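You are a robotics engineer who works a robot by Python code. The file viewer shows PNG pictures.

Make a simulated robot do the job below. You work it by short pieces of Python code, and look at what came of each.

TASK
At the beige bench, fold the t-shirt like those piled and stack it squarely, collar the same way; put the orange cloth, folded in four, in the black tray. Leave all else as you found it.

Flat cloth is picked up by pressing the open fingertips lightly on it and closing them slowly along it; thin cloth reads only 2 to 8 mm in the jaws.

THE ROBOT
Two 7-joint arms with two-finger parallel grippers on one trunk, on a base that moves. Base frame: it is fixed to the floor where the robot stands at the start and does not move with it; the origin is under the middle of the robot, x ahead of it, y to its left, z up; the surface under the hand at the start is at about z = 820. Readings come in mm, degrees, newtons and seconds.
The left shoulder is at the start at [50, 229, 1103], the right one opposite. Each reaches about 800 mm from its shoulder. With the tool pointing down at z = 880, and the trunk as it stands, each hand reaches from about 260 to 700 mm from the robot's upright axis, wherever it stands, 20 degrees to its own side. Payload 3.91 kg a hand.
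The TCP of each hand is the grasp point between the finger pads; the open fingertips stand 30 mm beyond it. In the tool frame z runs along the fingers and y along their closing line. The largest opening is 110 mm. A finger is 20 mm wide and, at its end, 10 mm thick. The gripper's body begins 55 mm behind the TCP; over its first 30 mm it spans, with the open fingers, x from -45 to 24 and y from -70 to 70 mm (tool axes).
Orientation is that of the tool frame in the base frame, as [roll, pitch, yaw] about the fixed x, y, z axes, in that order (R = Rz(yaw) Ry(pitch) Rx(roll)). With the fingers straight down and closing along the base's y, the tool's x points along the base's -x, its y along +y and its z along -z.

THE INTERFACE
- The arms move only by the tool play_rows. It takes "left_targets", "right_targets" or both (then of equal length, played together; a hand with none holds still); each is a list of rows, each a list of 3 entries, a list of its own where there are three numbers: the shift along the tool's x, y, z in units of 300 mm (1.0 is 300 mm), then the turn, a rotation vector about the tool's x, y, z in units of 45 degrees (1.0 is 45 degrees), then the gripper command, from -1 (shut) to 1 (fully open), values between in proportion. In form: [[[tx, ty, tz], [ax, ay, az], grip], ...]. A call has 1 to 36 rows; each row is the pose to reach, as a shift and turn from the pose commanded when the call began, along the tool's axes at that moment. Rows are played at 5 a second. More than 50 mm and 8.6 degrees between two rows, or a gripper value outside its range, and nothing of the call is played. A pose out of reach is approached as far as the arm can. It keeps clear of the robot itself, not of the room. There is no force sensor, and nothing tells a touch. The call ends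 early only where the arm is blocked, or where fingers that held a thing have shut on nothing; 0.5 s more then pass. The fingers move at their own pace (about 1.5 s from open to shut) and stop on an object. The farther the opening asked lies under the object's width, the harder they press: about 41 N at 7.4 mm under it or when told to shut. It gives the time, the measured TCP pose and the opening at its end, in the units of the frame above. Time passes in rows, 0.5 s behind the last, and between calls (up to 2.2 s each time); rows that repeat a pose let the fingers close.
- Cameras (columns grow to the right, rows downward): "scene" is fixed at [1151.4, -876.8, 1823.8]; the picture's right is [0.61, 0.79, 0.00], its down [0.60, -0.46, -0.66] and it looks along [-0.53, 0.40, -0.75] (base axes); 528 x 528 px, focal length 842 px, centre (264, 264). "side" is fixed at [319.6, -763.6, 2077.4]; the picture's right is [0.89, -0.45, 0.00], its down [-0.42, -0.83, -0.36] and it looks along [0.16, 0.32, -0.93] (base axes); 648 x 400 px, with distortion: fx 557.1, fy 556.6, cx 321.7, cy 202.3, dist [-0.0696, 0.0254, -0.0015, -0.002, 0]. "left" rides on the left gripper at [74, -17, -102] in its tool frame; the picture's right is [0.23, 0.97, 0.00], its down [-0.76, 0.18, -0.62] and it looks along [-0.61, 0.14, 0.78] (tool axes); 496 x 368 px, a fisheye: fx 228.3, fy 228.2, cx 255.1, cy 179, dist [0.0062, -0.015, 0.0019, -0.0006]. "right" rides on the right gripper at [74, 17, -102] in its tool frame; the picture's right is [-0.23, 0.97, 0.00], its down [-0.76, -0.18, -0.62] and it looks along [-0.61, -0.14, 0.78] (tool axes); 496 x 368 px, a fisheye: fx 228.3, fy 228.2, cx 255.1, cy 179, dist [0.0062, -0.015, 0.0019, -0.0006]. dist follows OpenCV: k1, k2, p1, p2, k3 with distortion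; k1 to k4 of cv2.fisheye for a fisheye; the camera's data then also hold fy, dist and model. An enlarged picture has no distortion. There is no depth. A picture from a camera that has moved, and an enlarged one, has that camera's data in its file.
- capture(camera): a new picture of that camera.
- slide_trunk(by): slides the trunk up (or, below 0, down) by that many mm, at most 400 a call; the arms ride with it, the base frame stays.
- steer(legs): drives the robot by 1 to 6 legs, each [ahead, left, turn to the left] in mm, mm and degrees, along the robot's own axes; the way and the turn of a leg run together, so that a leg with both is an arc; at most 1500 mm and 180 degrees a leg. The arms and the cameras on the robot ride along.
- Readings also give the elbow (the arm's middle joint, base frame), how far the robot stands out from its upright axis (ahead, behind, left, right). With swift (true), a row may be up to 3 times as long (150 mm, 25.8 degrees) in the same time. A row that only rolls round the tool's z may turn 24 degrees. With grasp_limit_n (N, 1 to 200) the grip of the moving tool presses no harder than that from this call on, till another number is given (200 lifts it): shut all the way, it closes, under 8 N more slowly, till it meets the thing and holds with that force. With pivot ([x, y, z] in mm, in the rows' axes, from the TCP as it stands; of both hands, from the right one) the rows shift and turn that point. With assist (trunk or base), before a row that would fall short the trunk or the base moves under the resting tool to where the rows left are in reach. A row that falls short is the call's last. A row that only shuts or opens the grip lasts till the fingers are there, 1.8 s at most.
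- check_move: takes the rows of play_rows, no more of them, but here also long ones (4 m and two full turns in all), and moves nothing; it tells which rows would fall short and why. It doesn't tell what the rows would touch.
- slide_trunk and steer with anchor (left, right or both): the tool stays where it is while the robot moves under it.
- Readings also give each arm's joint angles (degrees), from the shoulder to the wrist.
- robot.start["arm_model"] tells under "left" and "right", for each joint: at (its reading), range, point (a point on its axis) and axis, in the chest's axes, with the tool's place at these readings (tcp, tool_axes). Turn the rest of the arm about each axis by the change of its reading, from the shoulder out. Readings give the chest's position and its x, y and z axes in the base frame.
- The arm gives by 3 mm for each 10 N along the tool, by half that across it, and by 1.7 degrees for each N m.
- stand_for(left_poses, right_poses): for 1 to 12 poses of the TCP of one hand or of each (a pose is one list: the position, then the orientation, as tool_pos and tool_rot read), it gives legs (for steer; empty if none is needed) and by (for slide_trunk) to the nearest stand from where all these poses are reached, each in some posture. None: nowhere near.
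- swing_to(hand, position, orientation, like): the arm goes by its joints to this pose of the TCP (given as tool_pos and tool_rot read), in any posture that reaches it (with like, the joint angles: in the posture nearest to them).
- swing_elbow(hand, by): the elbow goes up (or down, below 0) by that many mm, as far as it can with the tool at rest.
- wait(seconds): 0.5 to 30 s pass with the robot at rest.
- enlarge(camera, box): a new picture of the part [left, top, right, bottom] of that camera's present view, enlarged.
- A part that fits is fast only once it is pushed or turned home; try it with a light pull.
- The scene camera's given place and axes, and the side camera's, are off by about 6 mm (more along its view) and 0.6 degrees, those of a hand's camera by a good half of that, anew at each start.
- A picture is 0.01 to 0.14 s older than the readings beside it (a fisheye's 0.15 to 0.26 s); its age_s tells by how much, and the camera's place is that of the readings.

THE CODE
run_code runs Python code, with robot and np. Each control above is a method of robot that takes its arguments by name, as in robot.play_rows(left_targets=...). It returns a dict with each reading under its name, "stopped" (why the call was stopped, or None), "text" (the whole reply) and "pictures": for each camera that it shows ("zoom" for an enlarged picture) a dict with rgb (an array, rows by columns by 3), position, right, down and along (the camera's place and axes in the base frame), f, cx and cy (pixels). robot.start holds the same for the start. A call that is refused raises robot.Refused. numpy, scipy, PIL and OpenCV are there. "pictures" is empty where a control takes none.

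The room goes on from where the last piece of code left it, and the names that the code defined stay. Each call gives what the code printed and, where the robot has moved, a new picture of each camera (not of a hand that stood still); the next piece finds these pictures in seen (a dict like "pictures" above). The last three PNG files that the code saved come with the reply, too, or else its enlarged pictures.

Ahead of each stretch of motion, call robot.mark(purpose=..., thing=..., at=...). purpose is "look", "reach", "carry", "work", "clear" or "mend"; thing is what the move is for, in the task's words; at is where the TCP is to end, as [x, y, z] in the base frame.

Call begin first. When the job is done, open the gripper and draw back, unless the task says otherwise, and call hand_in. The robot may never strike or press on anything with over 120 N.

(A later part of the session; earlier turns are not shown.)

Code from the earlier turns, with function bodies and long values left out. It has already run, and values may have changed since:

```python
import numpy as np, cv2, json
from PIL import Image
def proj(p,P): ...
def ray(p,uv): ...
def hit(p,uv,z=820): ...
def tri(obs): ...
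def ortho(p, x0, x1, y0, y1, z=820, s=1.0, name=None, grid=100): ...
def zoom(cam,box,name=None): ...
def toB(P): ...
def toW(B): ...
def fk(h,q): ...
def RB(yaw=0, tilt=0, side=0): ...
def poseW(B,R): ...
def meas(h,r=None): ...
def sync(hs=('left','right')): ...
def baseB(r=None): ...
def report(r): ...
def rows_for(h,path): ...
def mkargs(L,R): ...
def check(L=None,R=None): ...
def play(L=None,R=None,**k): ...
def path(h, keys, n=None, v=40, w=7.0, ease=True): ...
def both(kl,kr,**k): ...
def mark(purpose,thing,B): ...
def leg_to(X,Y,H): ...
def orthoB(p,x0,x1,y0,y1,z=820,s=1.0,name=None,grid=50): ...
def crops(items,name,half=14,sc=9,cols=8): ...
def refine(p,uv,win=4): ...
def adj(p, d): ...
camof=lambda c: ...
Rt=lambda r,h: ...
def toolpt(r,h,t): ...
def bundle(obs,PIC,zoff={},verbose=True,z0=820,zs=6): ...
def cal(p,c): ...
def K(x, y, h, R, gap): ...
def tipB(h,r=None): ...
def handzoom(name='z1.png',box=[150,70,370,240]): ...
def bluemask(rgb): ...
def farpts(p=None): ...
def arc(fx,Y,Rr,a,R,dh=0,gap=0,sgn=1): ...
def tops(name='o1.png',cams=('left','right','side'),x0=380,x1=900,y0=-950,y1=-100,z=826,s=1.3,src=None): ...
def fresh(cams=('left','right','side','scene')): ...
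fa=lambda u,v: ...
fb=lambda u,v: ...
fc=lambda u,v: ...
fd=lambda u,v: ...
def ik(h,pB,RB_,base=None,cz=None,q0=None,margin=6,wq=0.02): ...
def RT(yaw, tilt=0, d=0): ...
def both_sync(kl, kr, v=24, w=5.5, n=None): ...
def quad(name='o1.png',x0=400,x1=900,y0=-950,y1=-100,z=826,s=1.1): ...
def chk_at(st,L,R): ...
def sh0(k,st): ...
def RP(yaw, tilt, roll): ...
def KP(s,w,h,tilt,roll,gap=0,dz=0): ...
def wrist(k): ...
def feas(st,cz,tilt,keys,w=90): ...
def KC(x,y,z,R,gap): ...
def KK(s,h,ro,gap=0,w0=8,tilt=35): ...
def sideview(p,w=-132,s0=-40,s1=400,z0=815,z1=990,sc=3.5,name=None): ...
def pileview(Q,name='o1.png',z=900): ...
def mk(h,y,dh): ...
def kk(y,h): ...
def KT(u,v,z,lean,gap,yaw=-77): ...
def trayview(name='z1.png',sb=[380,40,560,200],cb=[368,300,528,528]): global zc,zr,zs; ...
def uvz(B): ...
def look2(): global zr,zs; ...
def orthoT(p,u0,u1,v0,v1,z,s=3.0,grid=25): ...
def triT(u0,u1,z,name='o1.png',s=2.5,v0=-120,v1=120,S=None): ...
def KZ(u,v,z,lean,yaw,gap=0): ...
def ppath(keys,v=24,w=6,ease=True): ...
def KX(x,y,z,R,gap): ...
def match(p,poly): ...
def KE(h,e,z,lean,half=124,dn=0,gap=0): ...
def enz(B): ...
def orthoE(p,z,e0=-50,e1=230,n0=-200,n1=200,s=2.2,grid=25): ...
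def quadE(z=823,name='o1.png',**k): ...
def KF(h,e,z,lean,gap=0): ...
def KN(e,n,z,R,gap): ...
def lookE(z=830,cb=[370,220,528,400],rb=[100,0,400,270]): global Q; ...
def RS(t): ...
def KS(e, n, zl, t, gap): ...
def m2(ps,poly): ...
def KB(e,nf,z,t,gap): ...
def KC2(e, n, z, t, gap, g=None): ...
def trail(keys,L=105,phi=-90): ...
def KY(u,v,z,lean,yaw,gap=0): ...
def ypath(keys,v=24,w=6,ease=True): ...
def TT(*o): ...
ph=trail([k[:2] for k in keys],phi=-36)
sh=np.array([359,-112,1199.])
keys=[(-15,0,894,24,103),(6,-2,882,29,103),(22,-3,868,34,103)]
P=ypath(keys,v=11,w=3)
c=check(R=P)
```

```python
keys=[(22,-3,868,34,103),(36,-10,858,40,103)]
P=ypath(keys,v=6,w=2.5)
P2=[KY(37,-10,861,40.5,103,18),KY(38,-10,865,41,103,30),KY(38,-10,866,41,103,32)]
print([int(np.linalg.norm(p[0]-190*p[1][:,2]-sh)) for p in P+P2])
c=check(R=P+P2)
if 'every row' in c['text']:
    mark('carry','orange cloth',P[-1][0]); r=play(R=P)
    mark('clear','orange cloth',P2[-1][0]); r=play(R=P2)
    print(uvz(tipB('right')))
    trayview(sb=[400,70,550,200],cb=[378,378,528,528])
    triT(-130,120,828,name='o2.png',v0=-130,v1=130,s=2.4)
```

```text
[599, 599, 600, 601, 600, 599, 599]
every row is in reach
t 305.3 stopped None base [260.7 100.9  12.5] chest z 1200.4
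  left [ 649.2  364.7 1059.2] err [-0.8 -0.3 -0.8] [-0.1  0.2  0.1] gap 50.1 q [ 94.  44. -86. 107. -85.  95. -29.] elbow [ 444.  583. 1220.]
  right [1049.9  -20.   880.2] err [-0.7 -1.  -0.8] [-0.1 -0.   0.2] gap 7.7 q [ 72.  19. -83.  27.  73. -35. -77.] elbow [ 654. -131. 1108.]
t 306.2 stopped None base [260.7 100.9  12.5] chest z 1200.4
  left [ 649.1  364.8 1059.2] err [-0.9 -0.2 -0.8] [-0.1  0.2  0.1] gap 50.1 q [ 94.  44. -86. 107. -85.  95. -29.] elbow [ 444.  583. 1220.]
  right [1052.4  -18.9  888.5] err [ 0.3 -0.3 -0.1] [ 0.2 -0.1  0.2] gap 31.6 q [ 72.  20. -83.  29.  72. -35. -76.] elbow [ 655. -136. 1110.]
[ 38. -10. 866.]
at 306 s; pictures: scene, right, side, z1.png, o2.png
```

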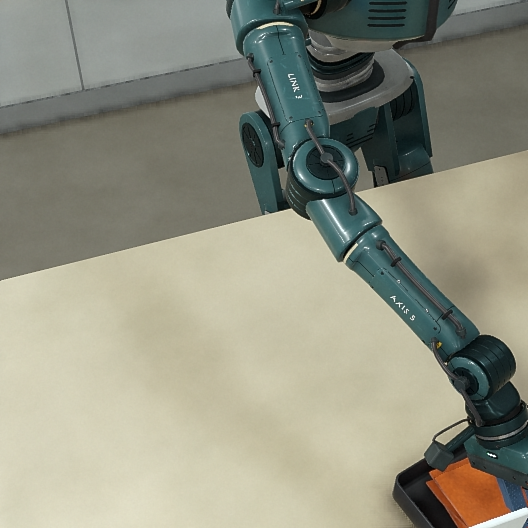

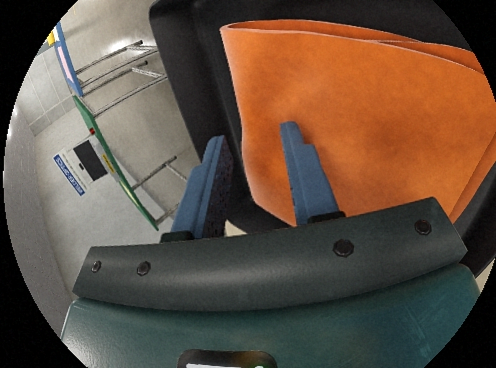

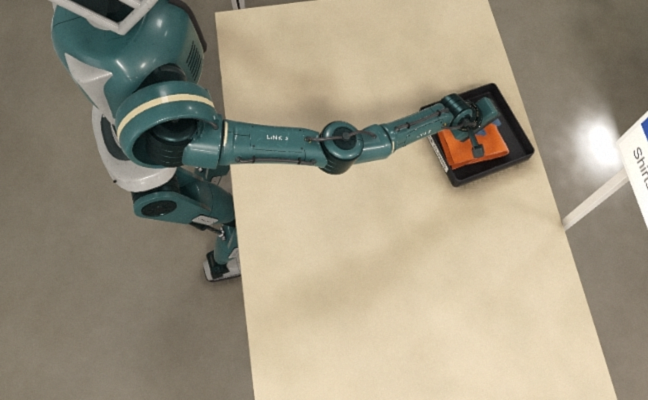

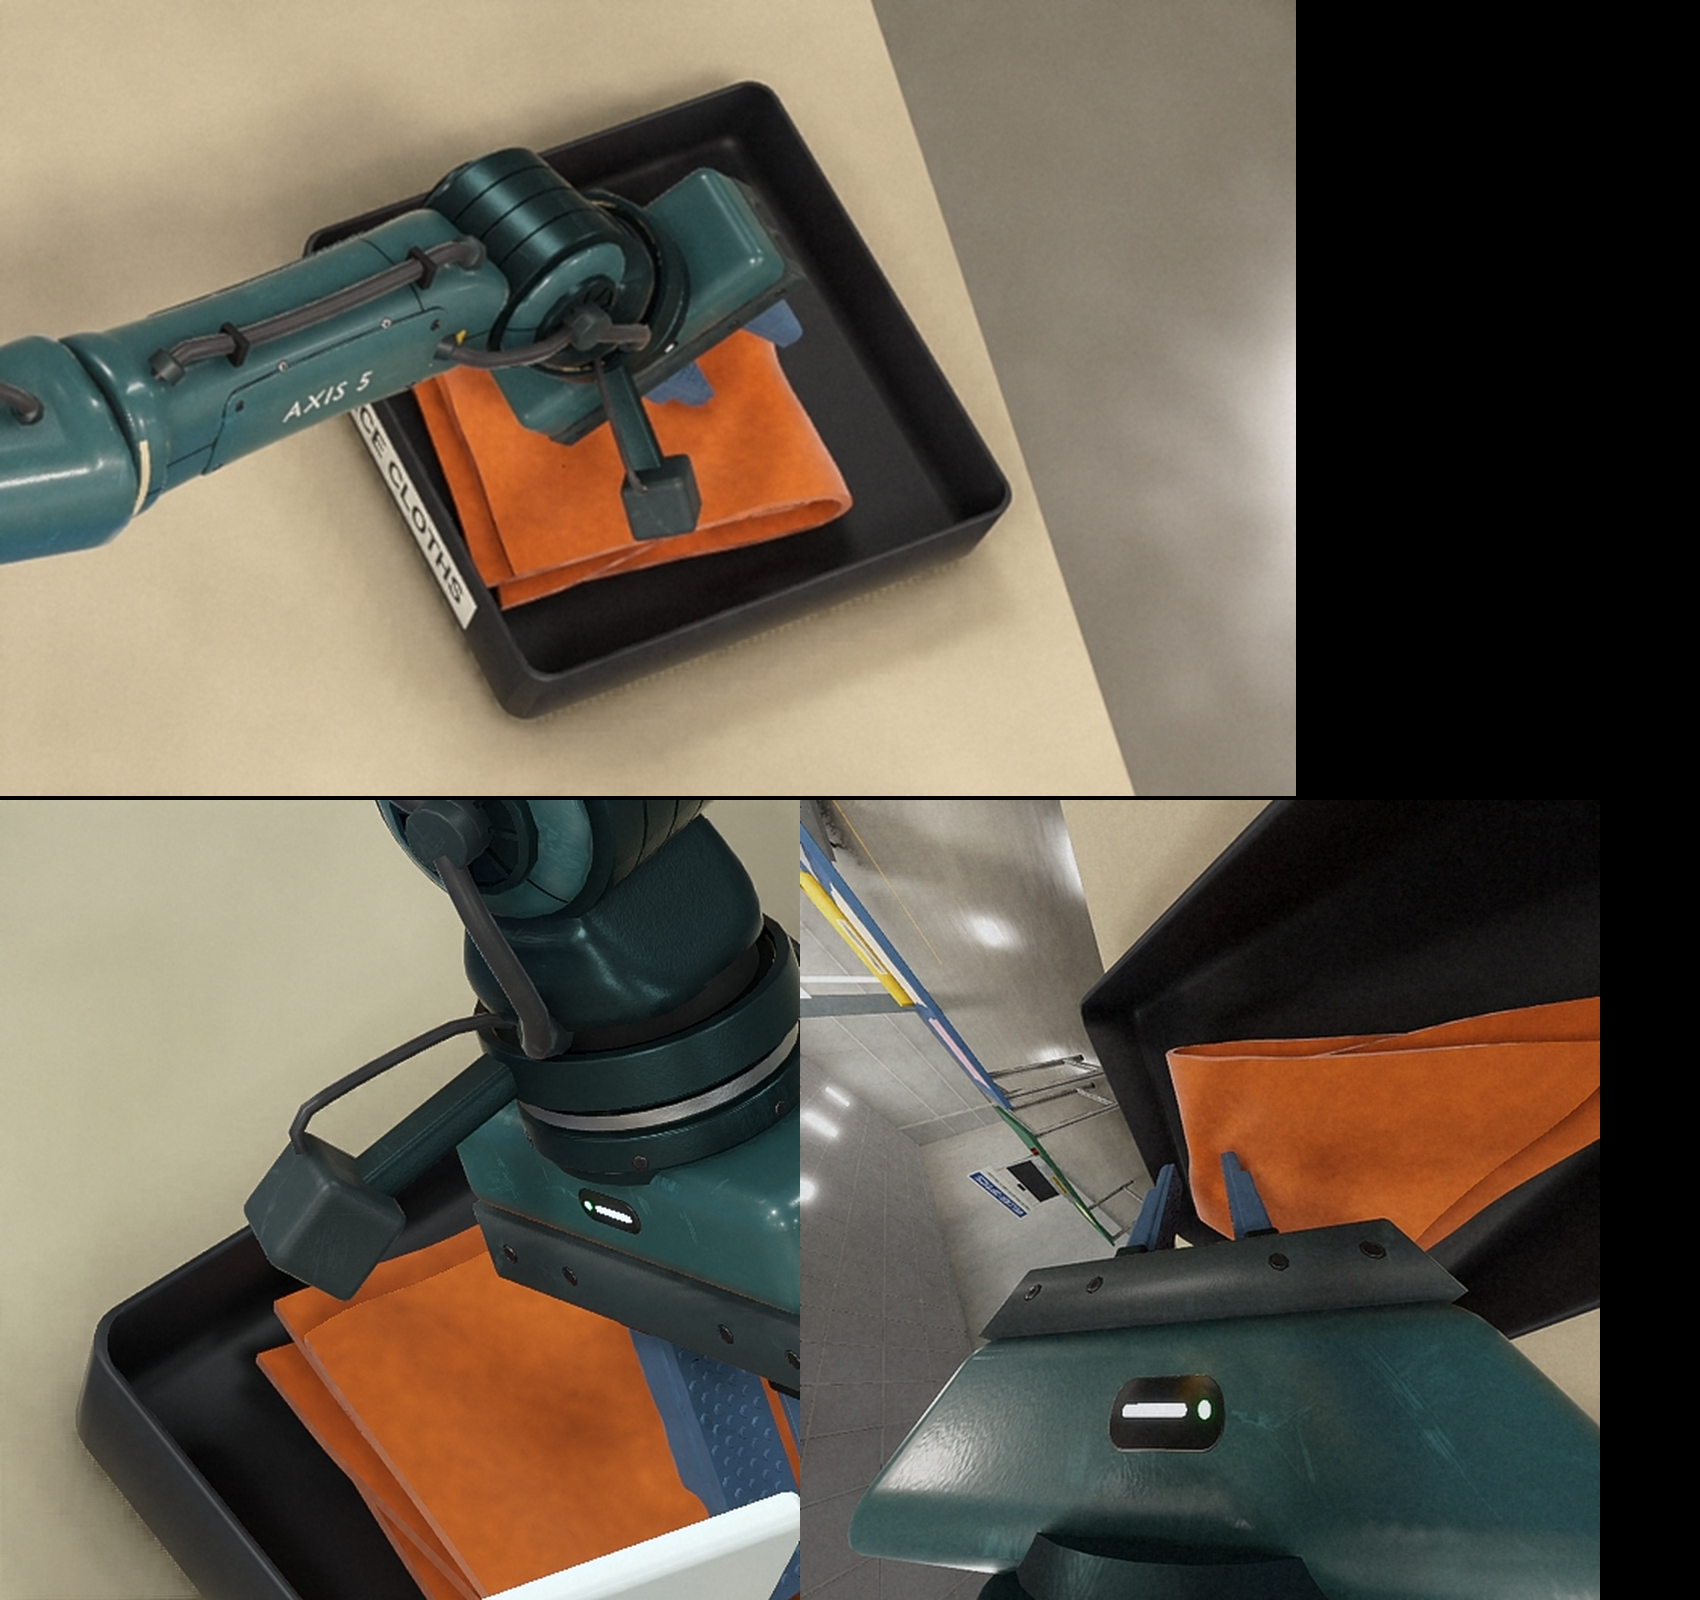

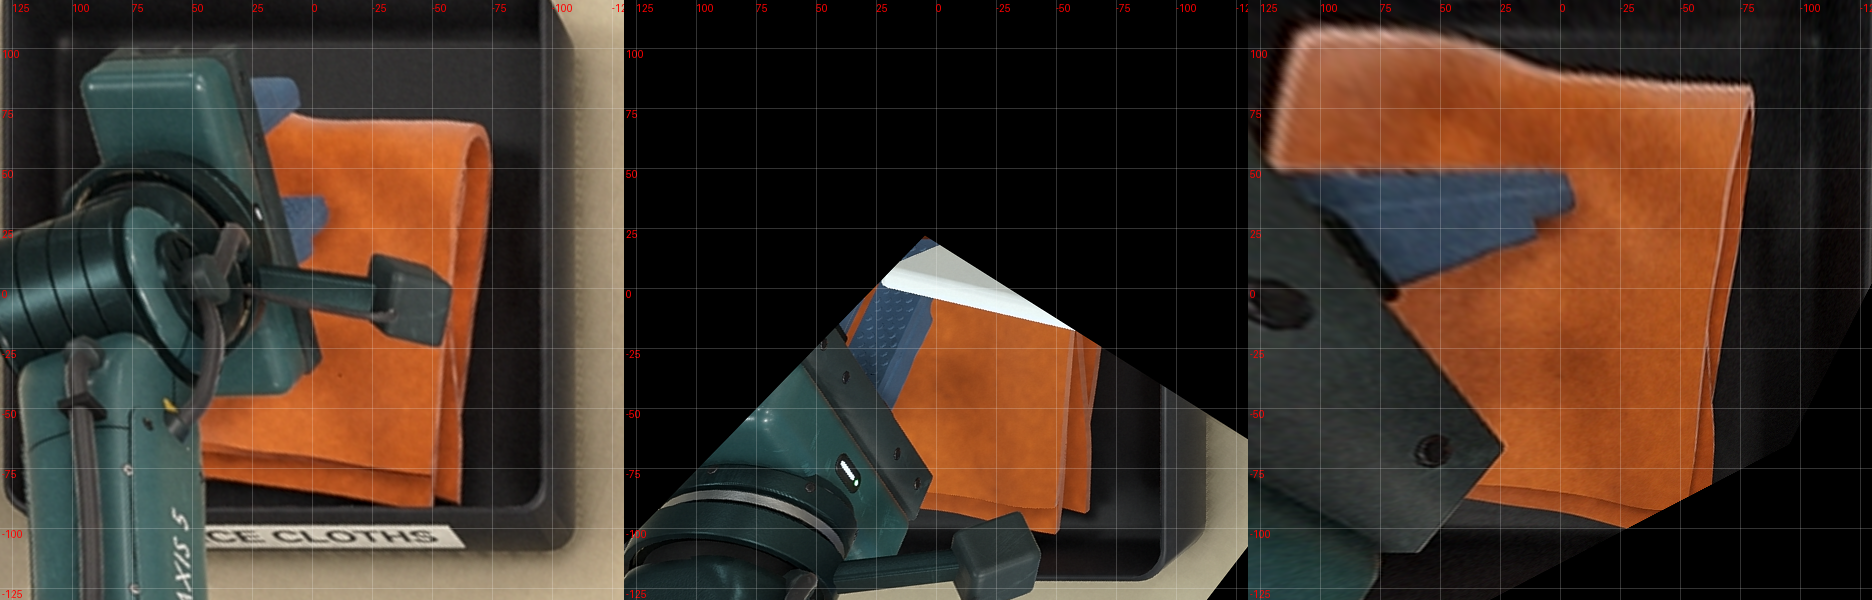

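```python
keys=[(38,-10,866,41,103,32),(28,-10,900,39,103,34),(-35,-22,975,32,92,55),(-170,-70,1020,22,62,80)]
P=ppath(keys,v=36,w=7); print(len(P),[int(np.linalg.norm(p[0]-190*p[1][:,2]-sh)) for p in P])
c=check(R=P)
if 'every row' in c['text']:
    mark('clear','orange cloth',P[-1][0]); r=play(R=P)
    print(uvz(tipB('right')))
    zs=zoom('side',[400,70,550,200]); zc=zoom('scene',[378,378,528,528]); zr=zoom('right',[60,0,440,300])
    Image.fromarray(zs['rgb']).resize((1620,995),Image.LANCZOS).save('z1.png')
    triT(-130,130,830,name='o2.png',v0=-130,v1=130,s=2.4)
```

```text
10 [591, 579, 563, 544, 526, 507, 489, 472, 456, 444]
every row is in reach
t 308.9 stopped None base [260.7 100.9  12.5] chest z 1198.1
  left [ 649.1  364.7 1059.3] err [-0.9 -0.3 -0.7] [-0.1  0.2  0.1] gap 50.1 q [ 95.  44. -86. 107. -85.  96. -29.] elbow [ 444.  583. 1218.]
  right [ 871.6 -122.7 1048.1] err [ 0.5 -0.8  0.3] [0.  0.1 0. ] gap 80.7 q [ 88.  62. -83.  94.  78. -77. -17.] elbow [ 575. -334. 1195.]
[-170.  -71. 1020.]
at 309 s; pictures: scene, right, side, z1.png, o2.png
```

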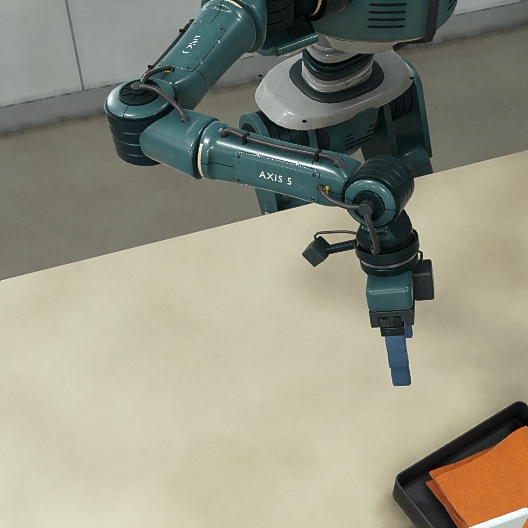

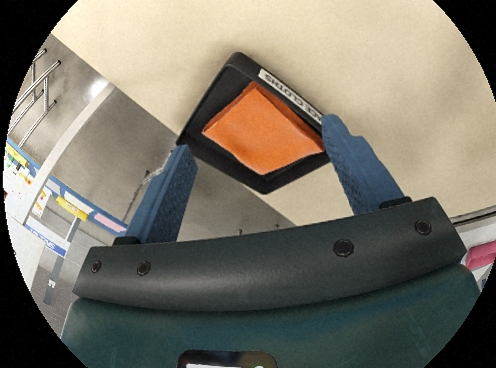

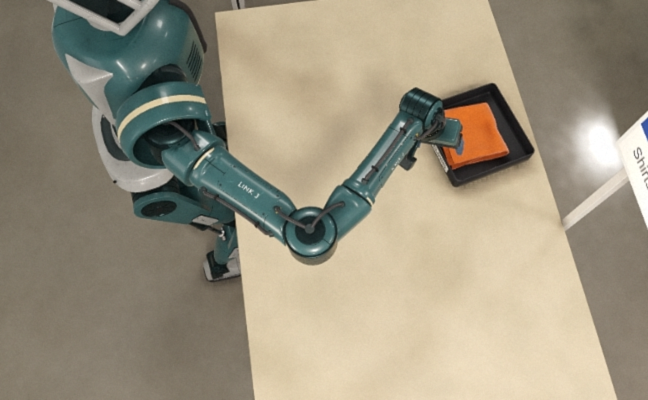

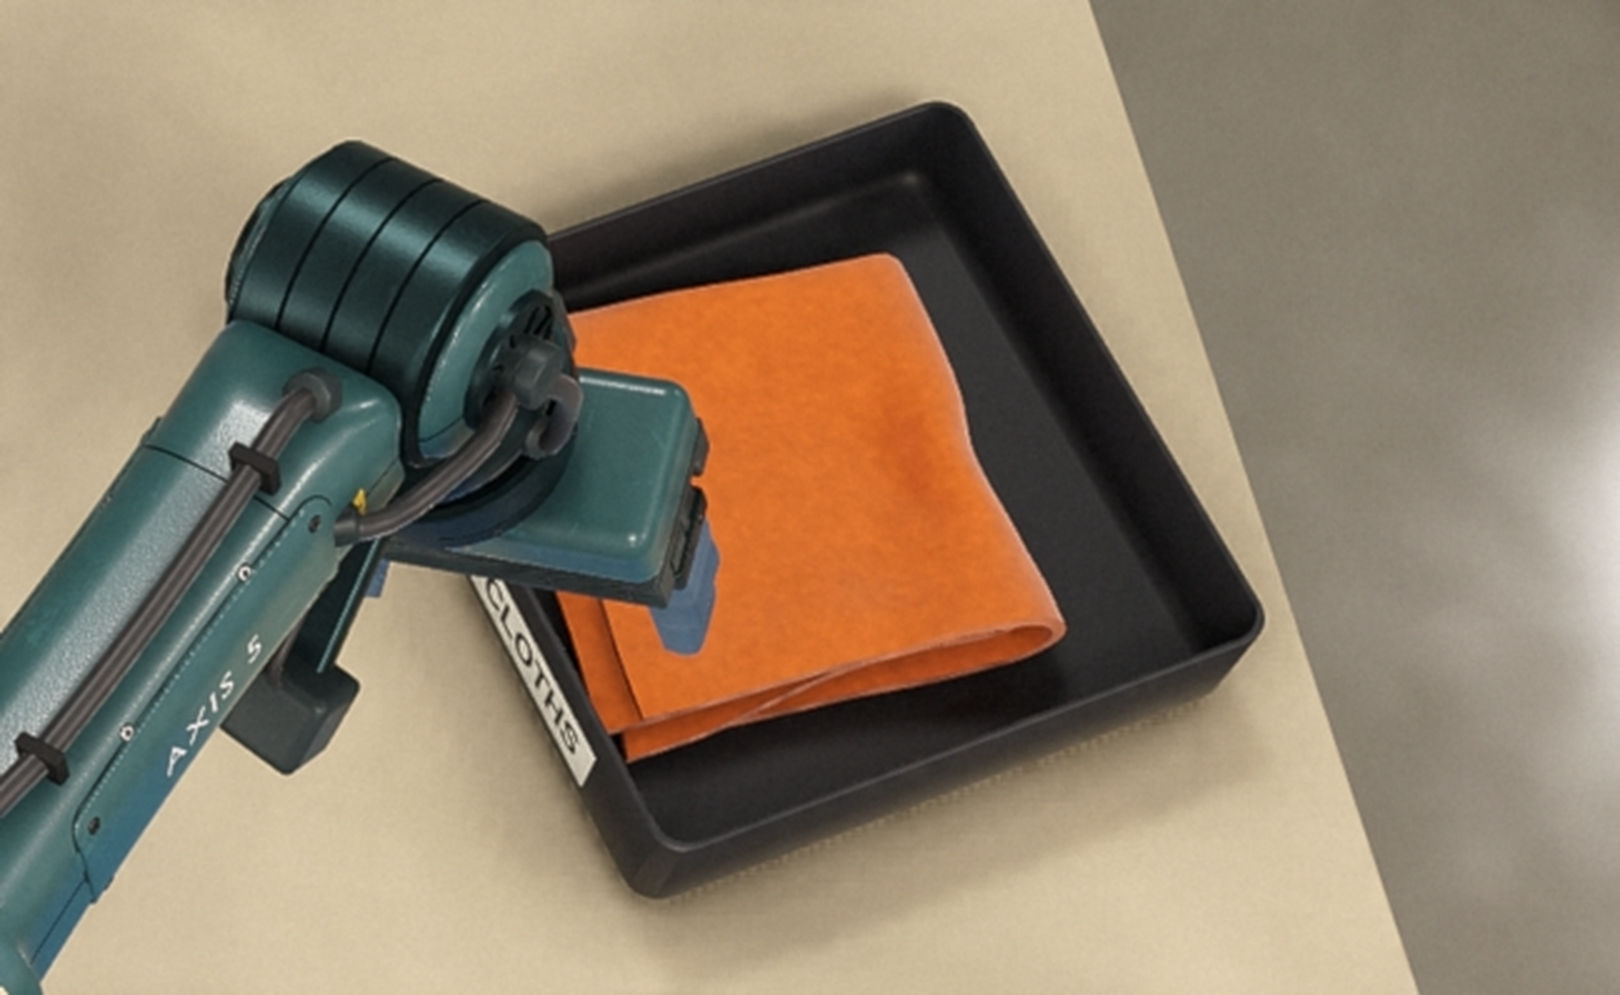

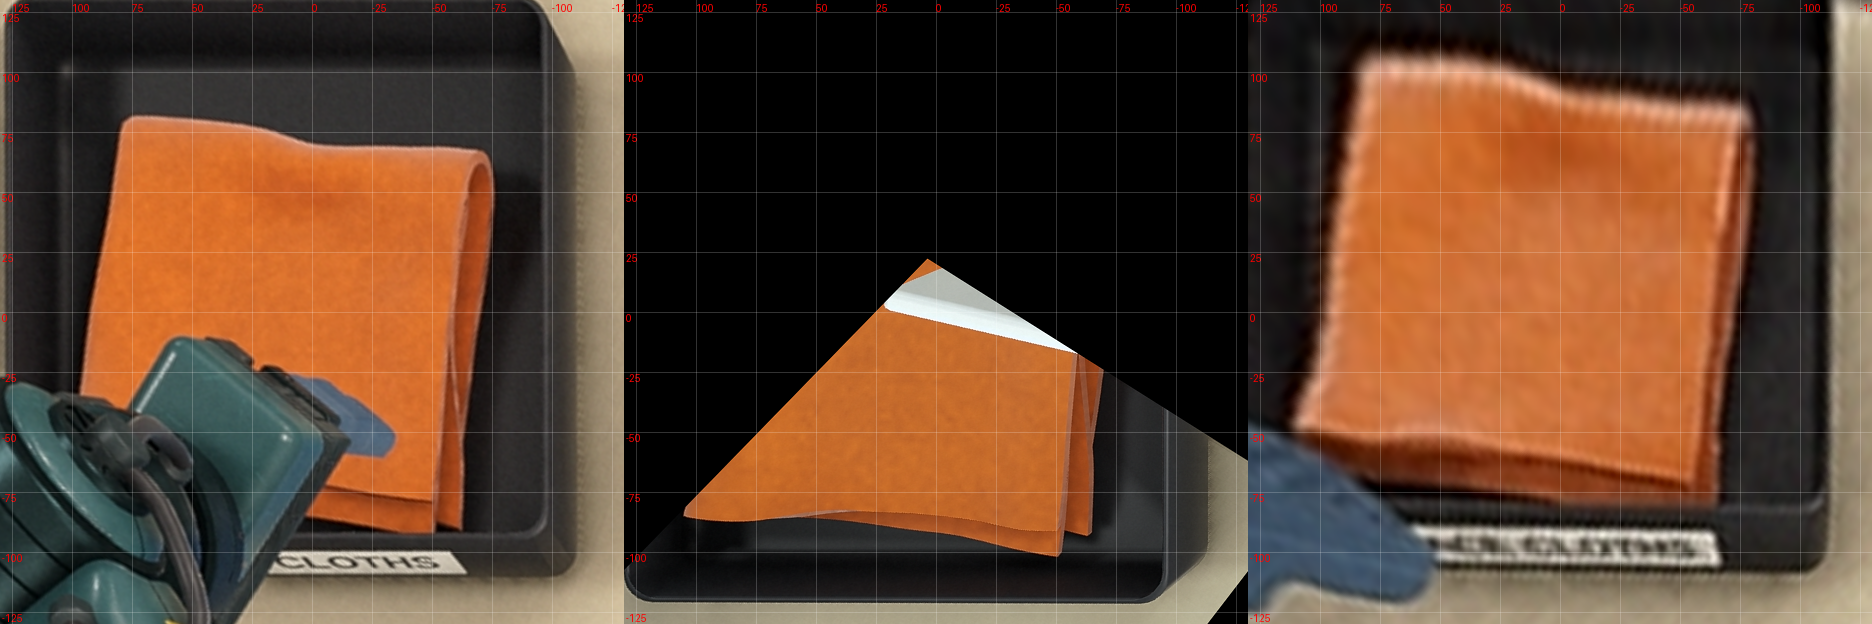

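```python
a=zoom('right',[180,50,350,200]); b=zoom('right',[420,200,496,310]); c_=zoom('scene',[400,400,528,528])
Lf=robot.capture(camera='left')['pictures']['left']
W=Image.new('RGB',(1800,1700))
W.paste(Image.fromarray(a['rgb']).resize((900,900),Image.LANCZOS),(0,0)); W.paste(Image.fromarray(b['rgb']).resize((900,900),Image.LANCZOS),(900,0))
W.paste(Image.fromarray(c_['rgb']).resize((800,800),Image.LANCZOS),(0,900)); W.paste(Image.fromarray(Lf['rgb']).resize((992,736),Image.LANCZOS),(800,900)); W.save('z2.png')
# tray against the first pictures
s0=robot.start['pictures']['side']['rgb'].astype(float); s1=robot.capture(camera='side')['pictures']['side']['rgb'].astype(float)
W=Image.new('RGB',(1296,1600)); W.paste(Image.fromarray(s0.astype('uint8')).resize((1296,800)),(0,0)); W.paste(Image.fromarray(s1.astype('uint8')).resize((1296,800)),(0,800)); W.save('f2.png')
import os; print(sorted([(int(os.path.getmtime(f)),f) for f in os.listdir('.') if f.endswith('.png')])[-60:])
```

```text
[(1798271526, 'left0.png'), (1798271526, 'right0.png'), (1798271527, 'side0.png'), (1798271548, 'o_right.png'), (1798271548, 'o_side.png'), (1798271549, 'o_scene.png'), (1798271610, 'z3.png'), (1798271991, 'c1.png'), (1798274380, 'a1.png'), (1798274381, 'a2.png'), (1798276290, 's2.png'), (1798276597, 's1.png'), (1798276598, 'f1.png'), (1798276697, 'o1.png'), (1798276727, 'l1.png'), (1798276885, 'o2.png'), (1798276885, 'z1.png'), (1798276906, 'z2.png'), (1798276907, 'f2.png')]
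at 309 s; pictures: z2.png, f2.png
```

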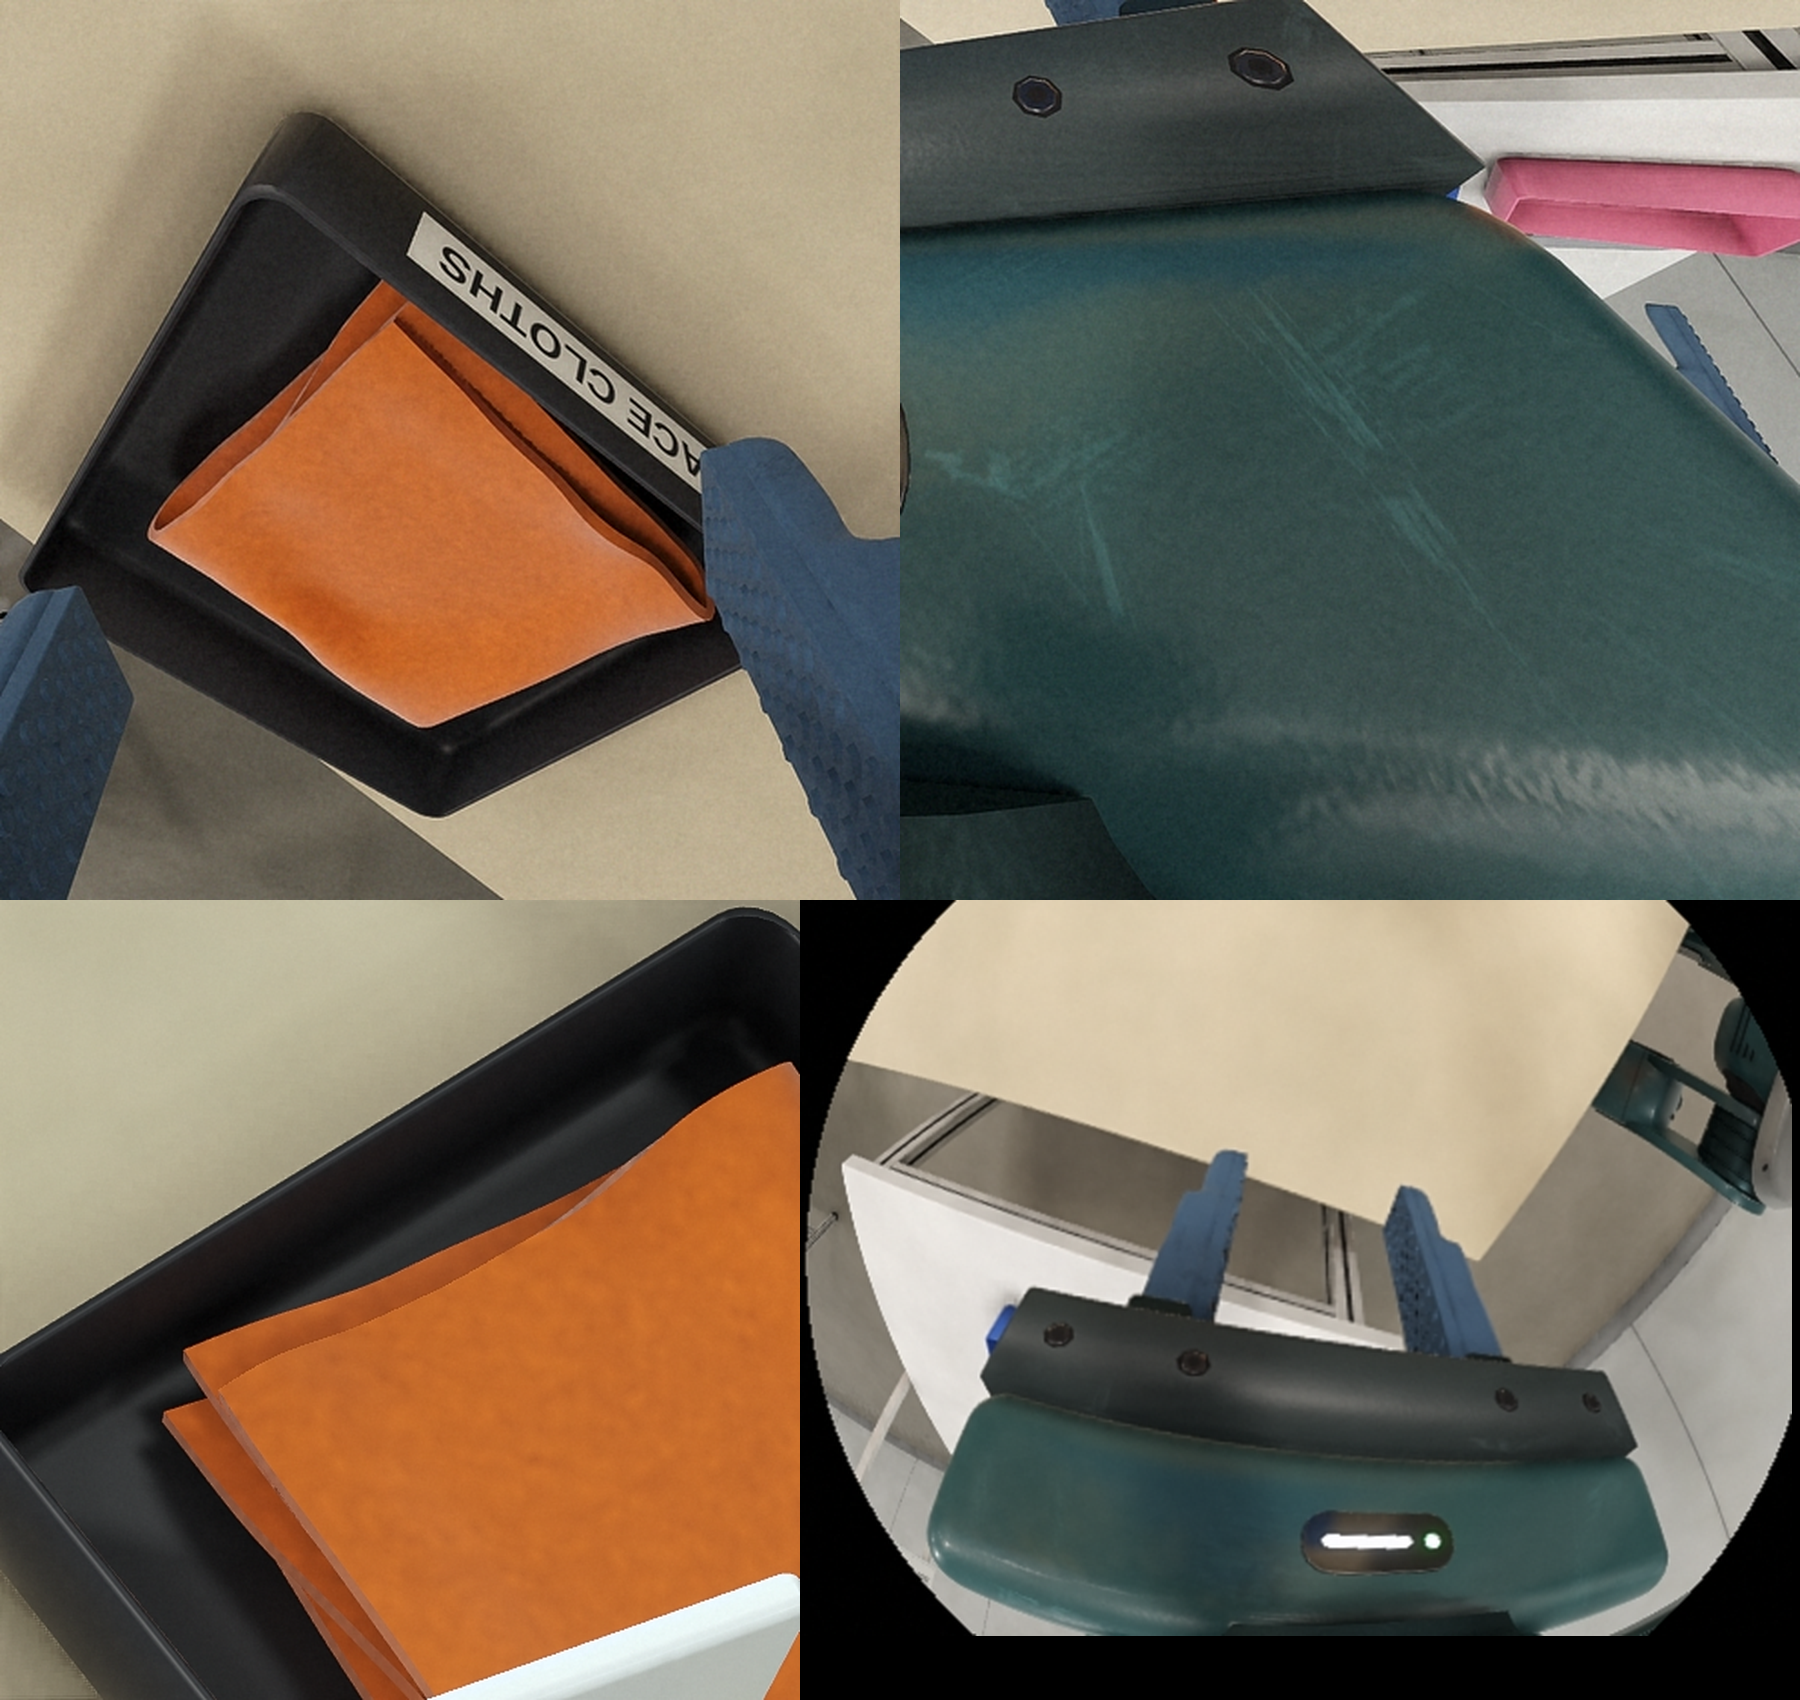

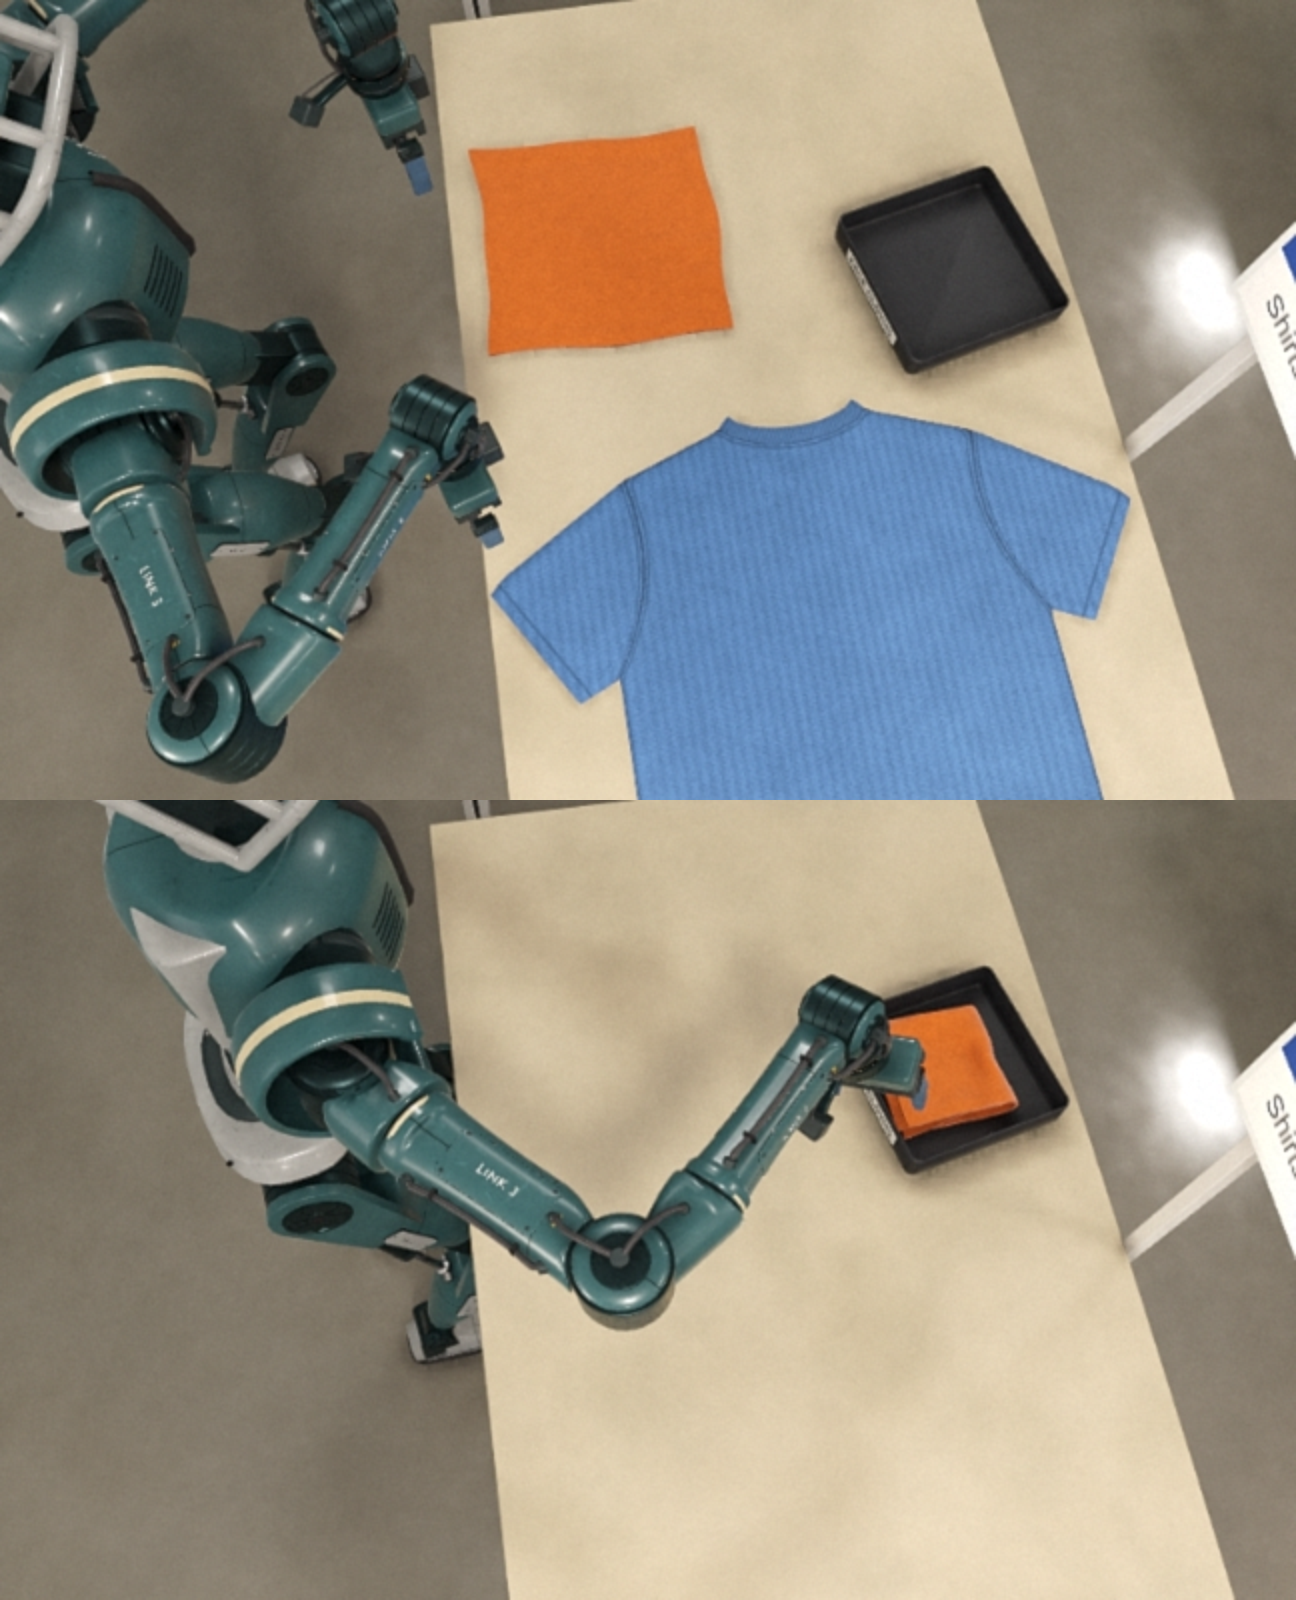

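Request:
hand_in()

```text
Handed in.
```

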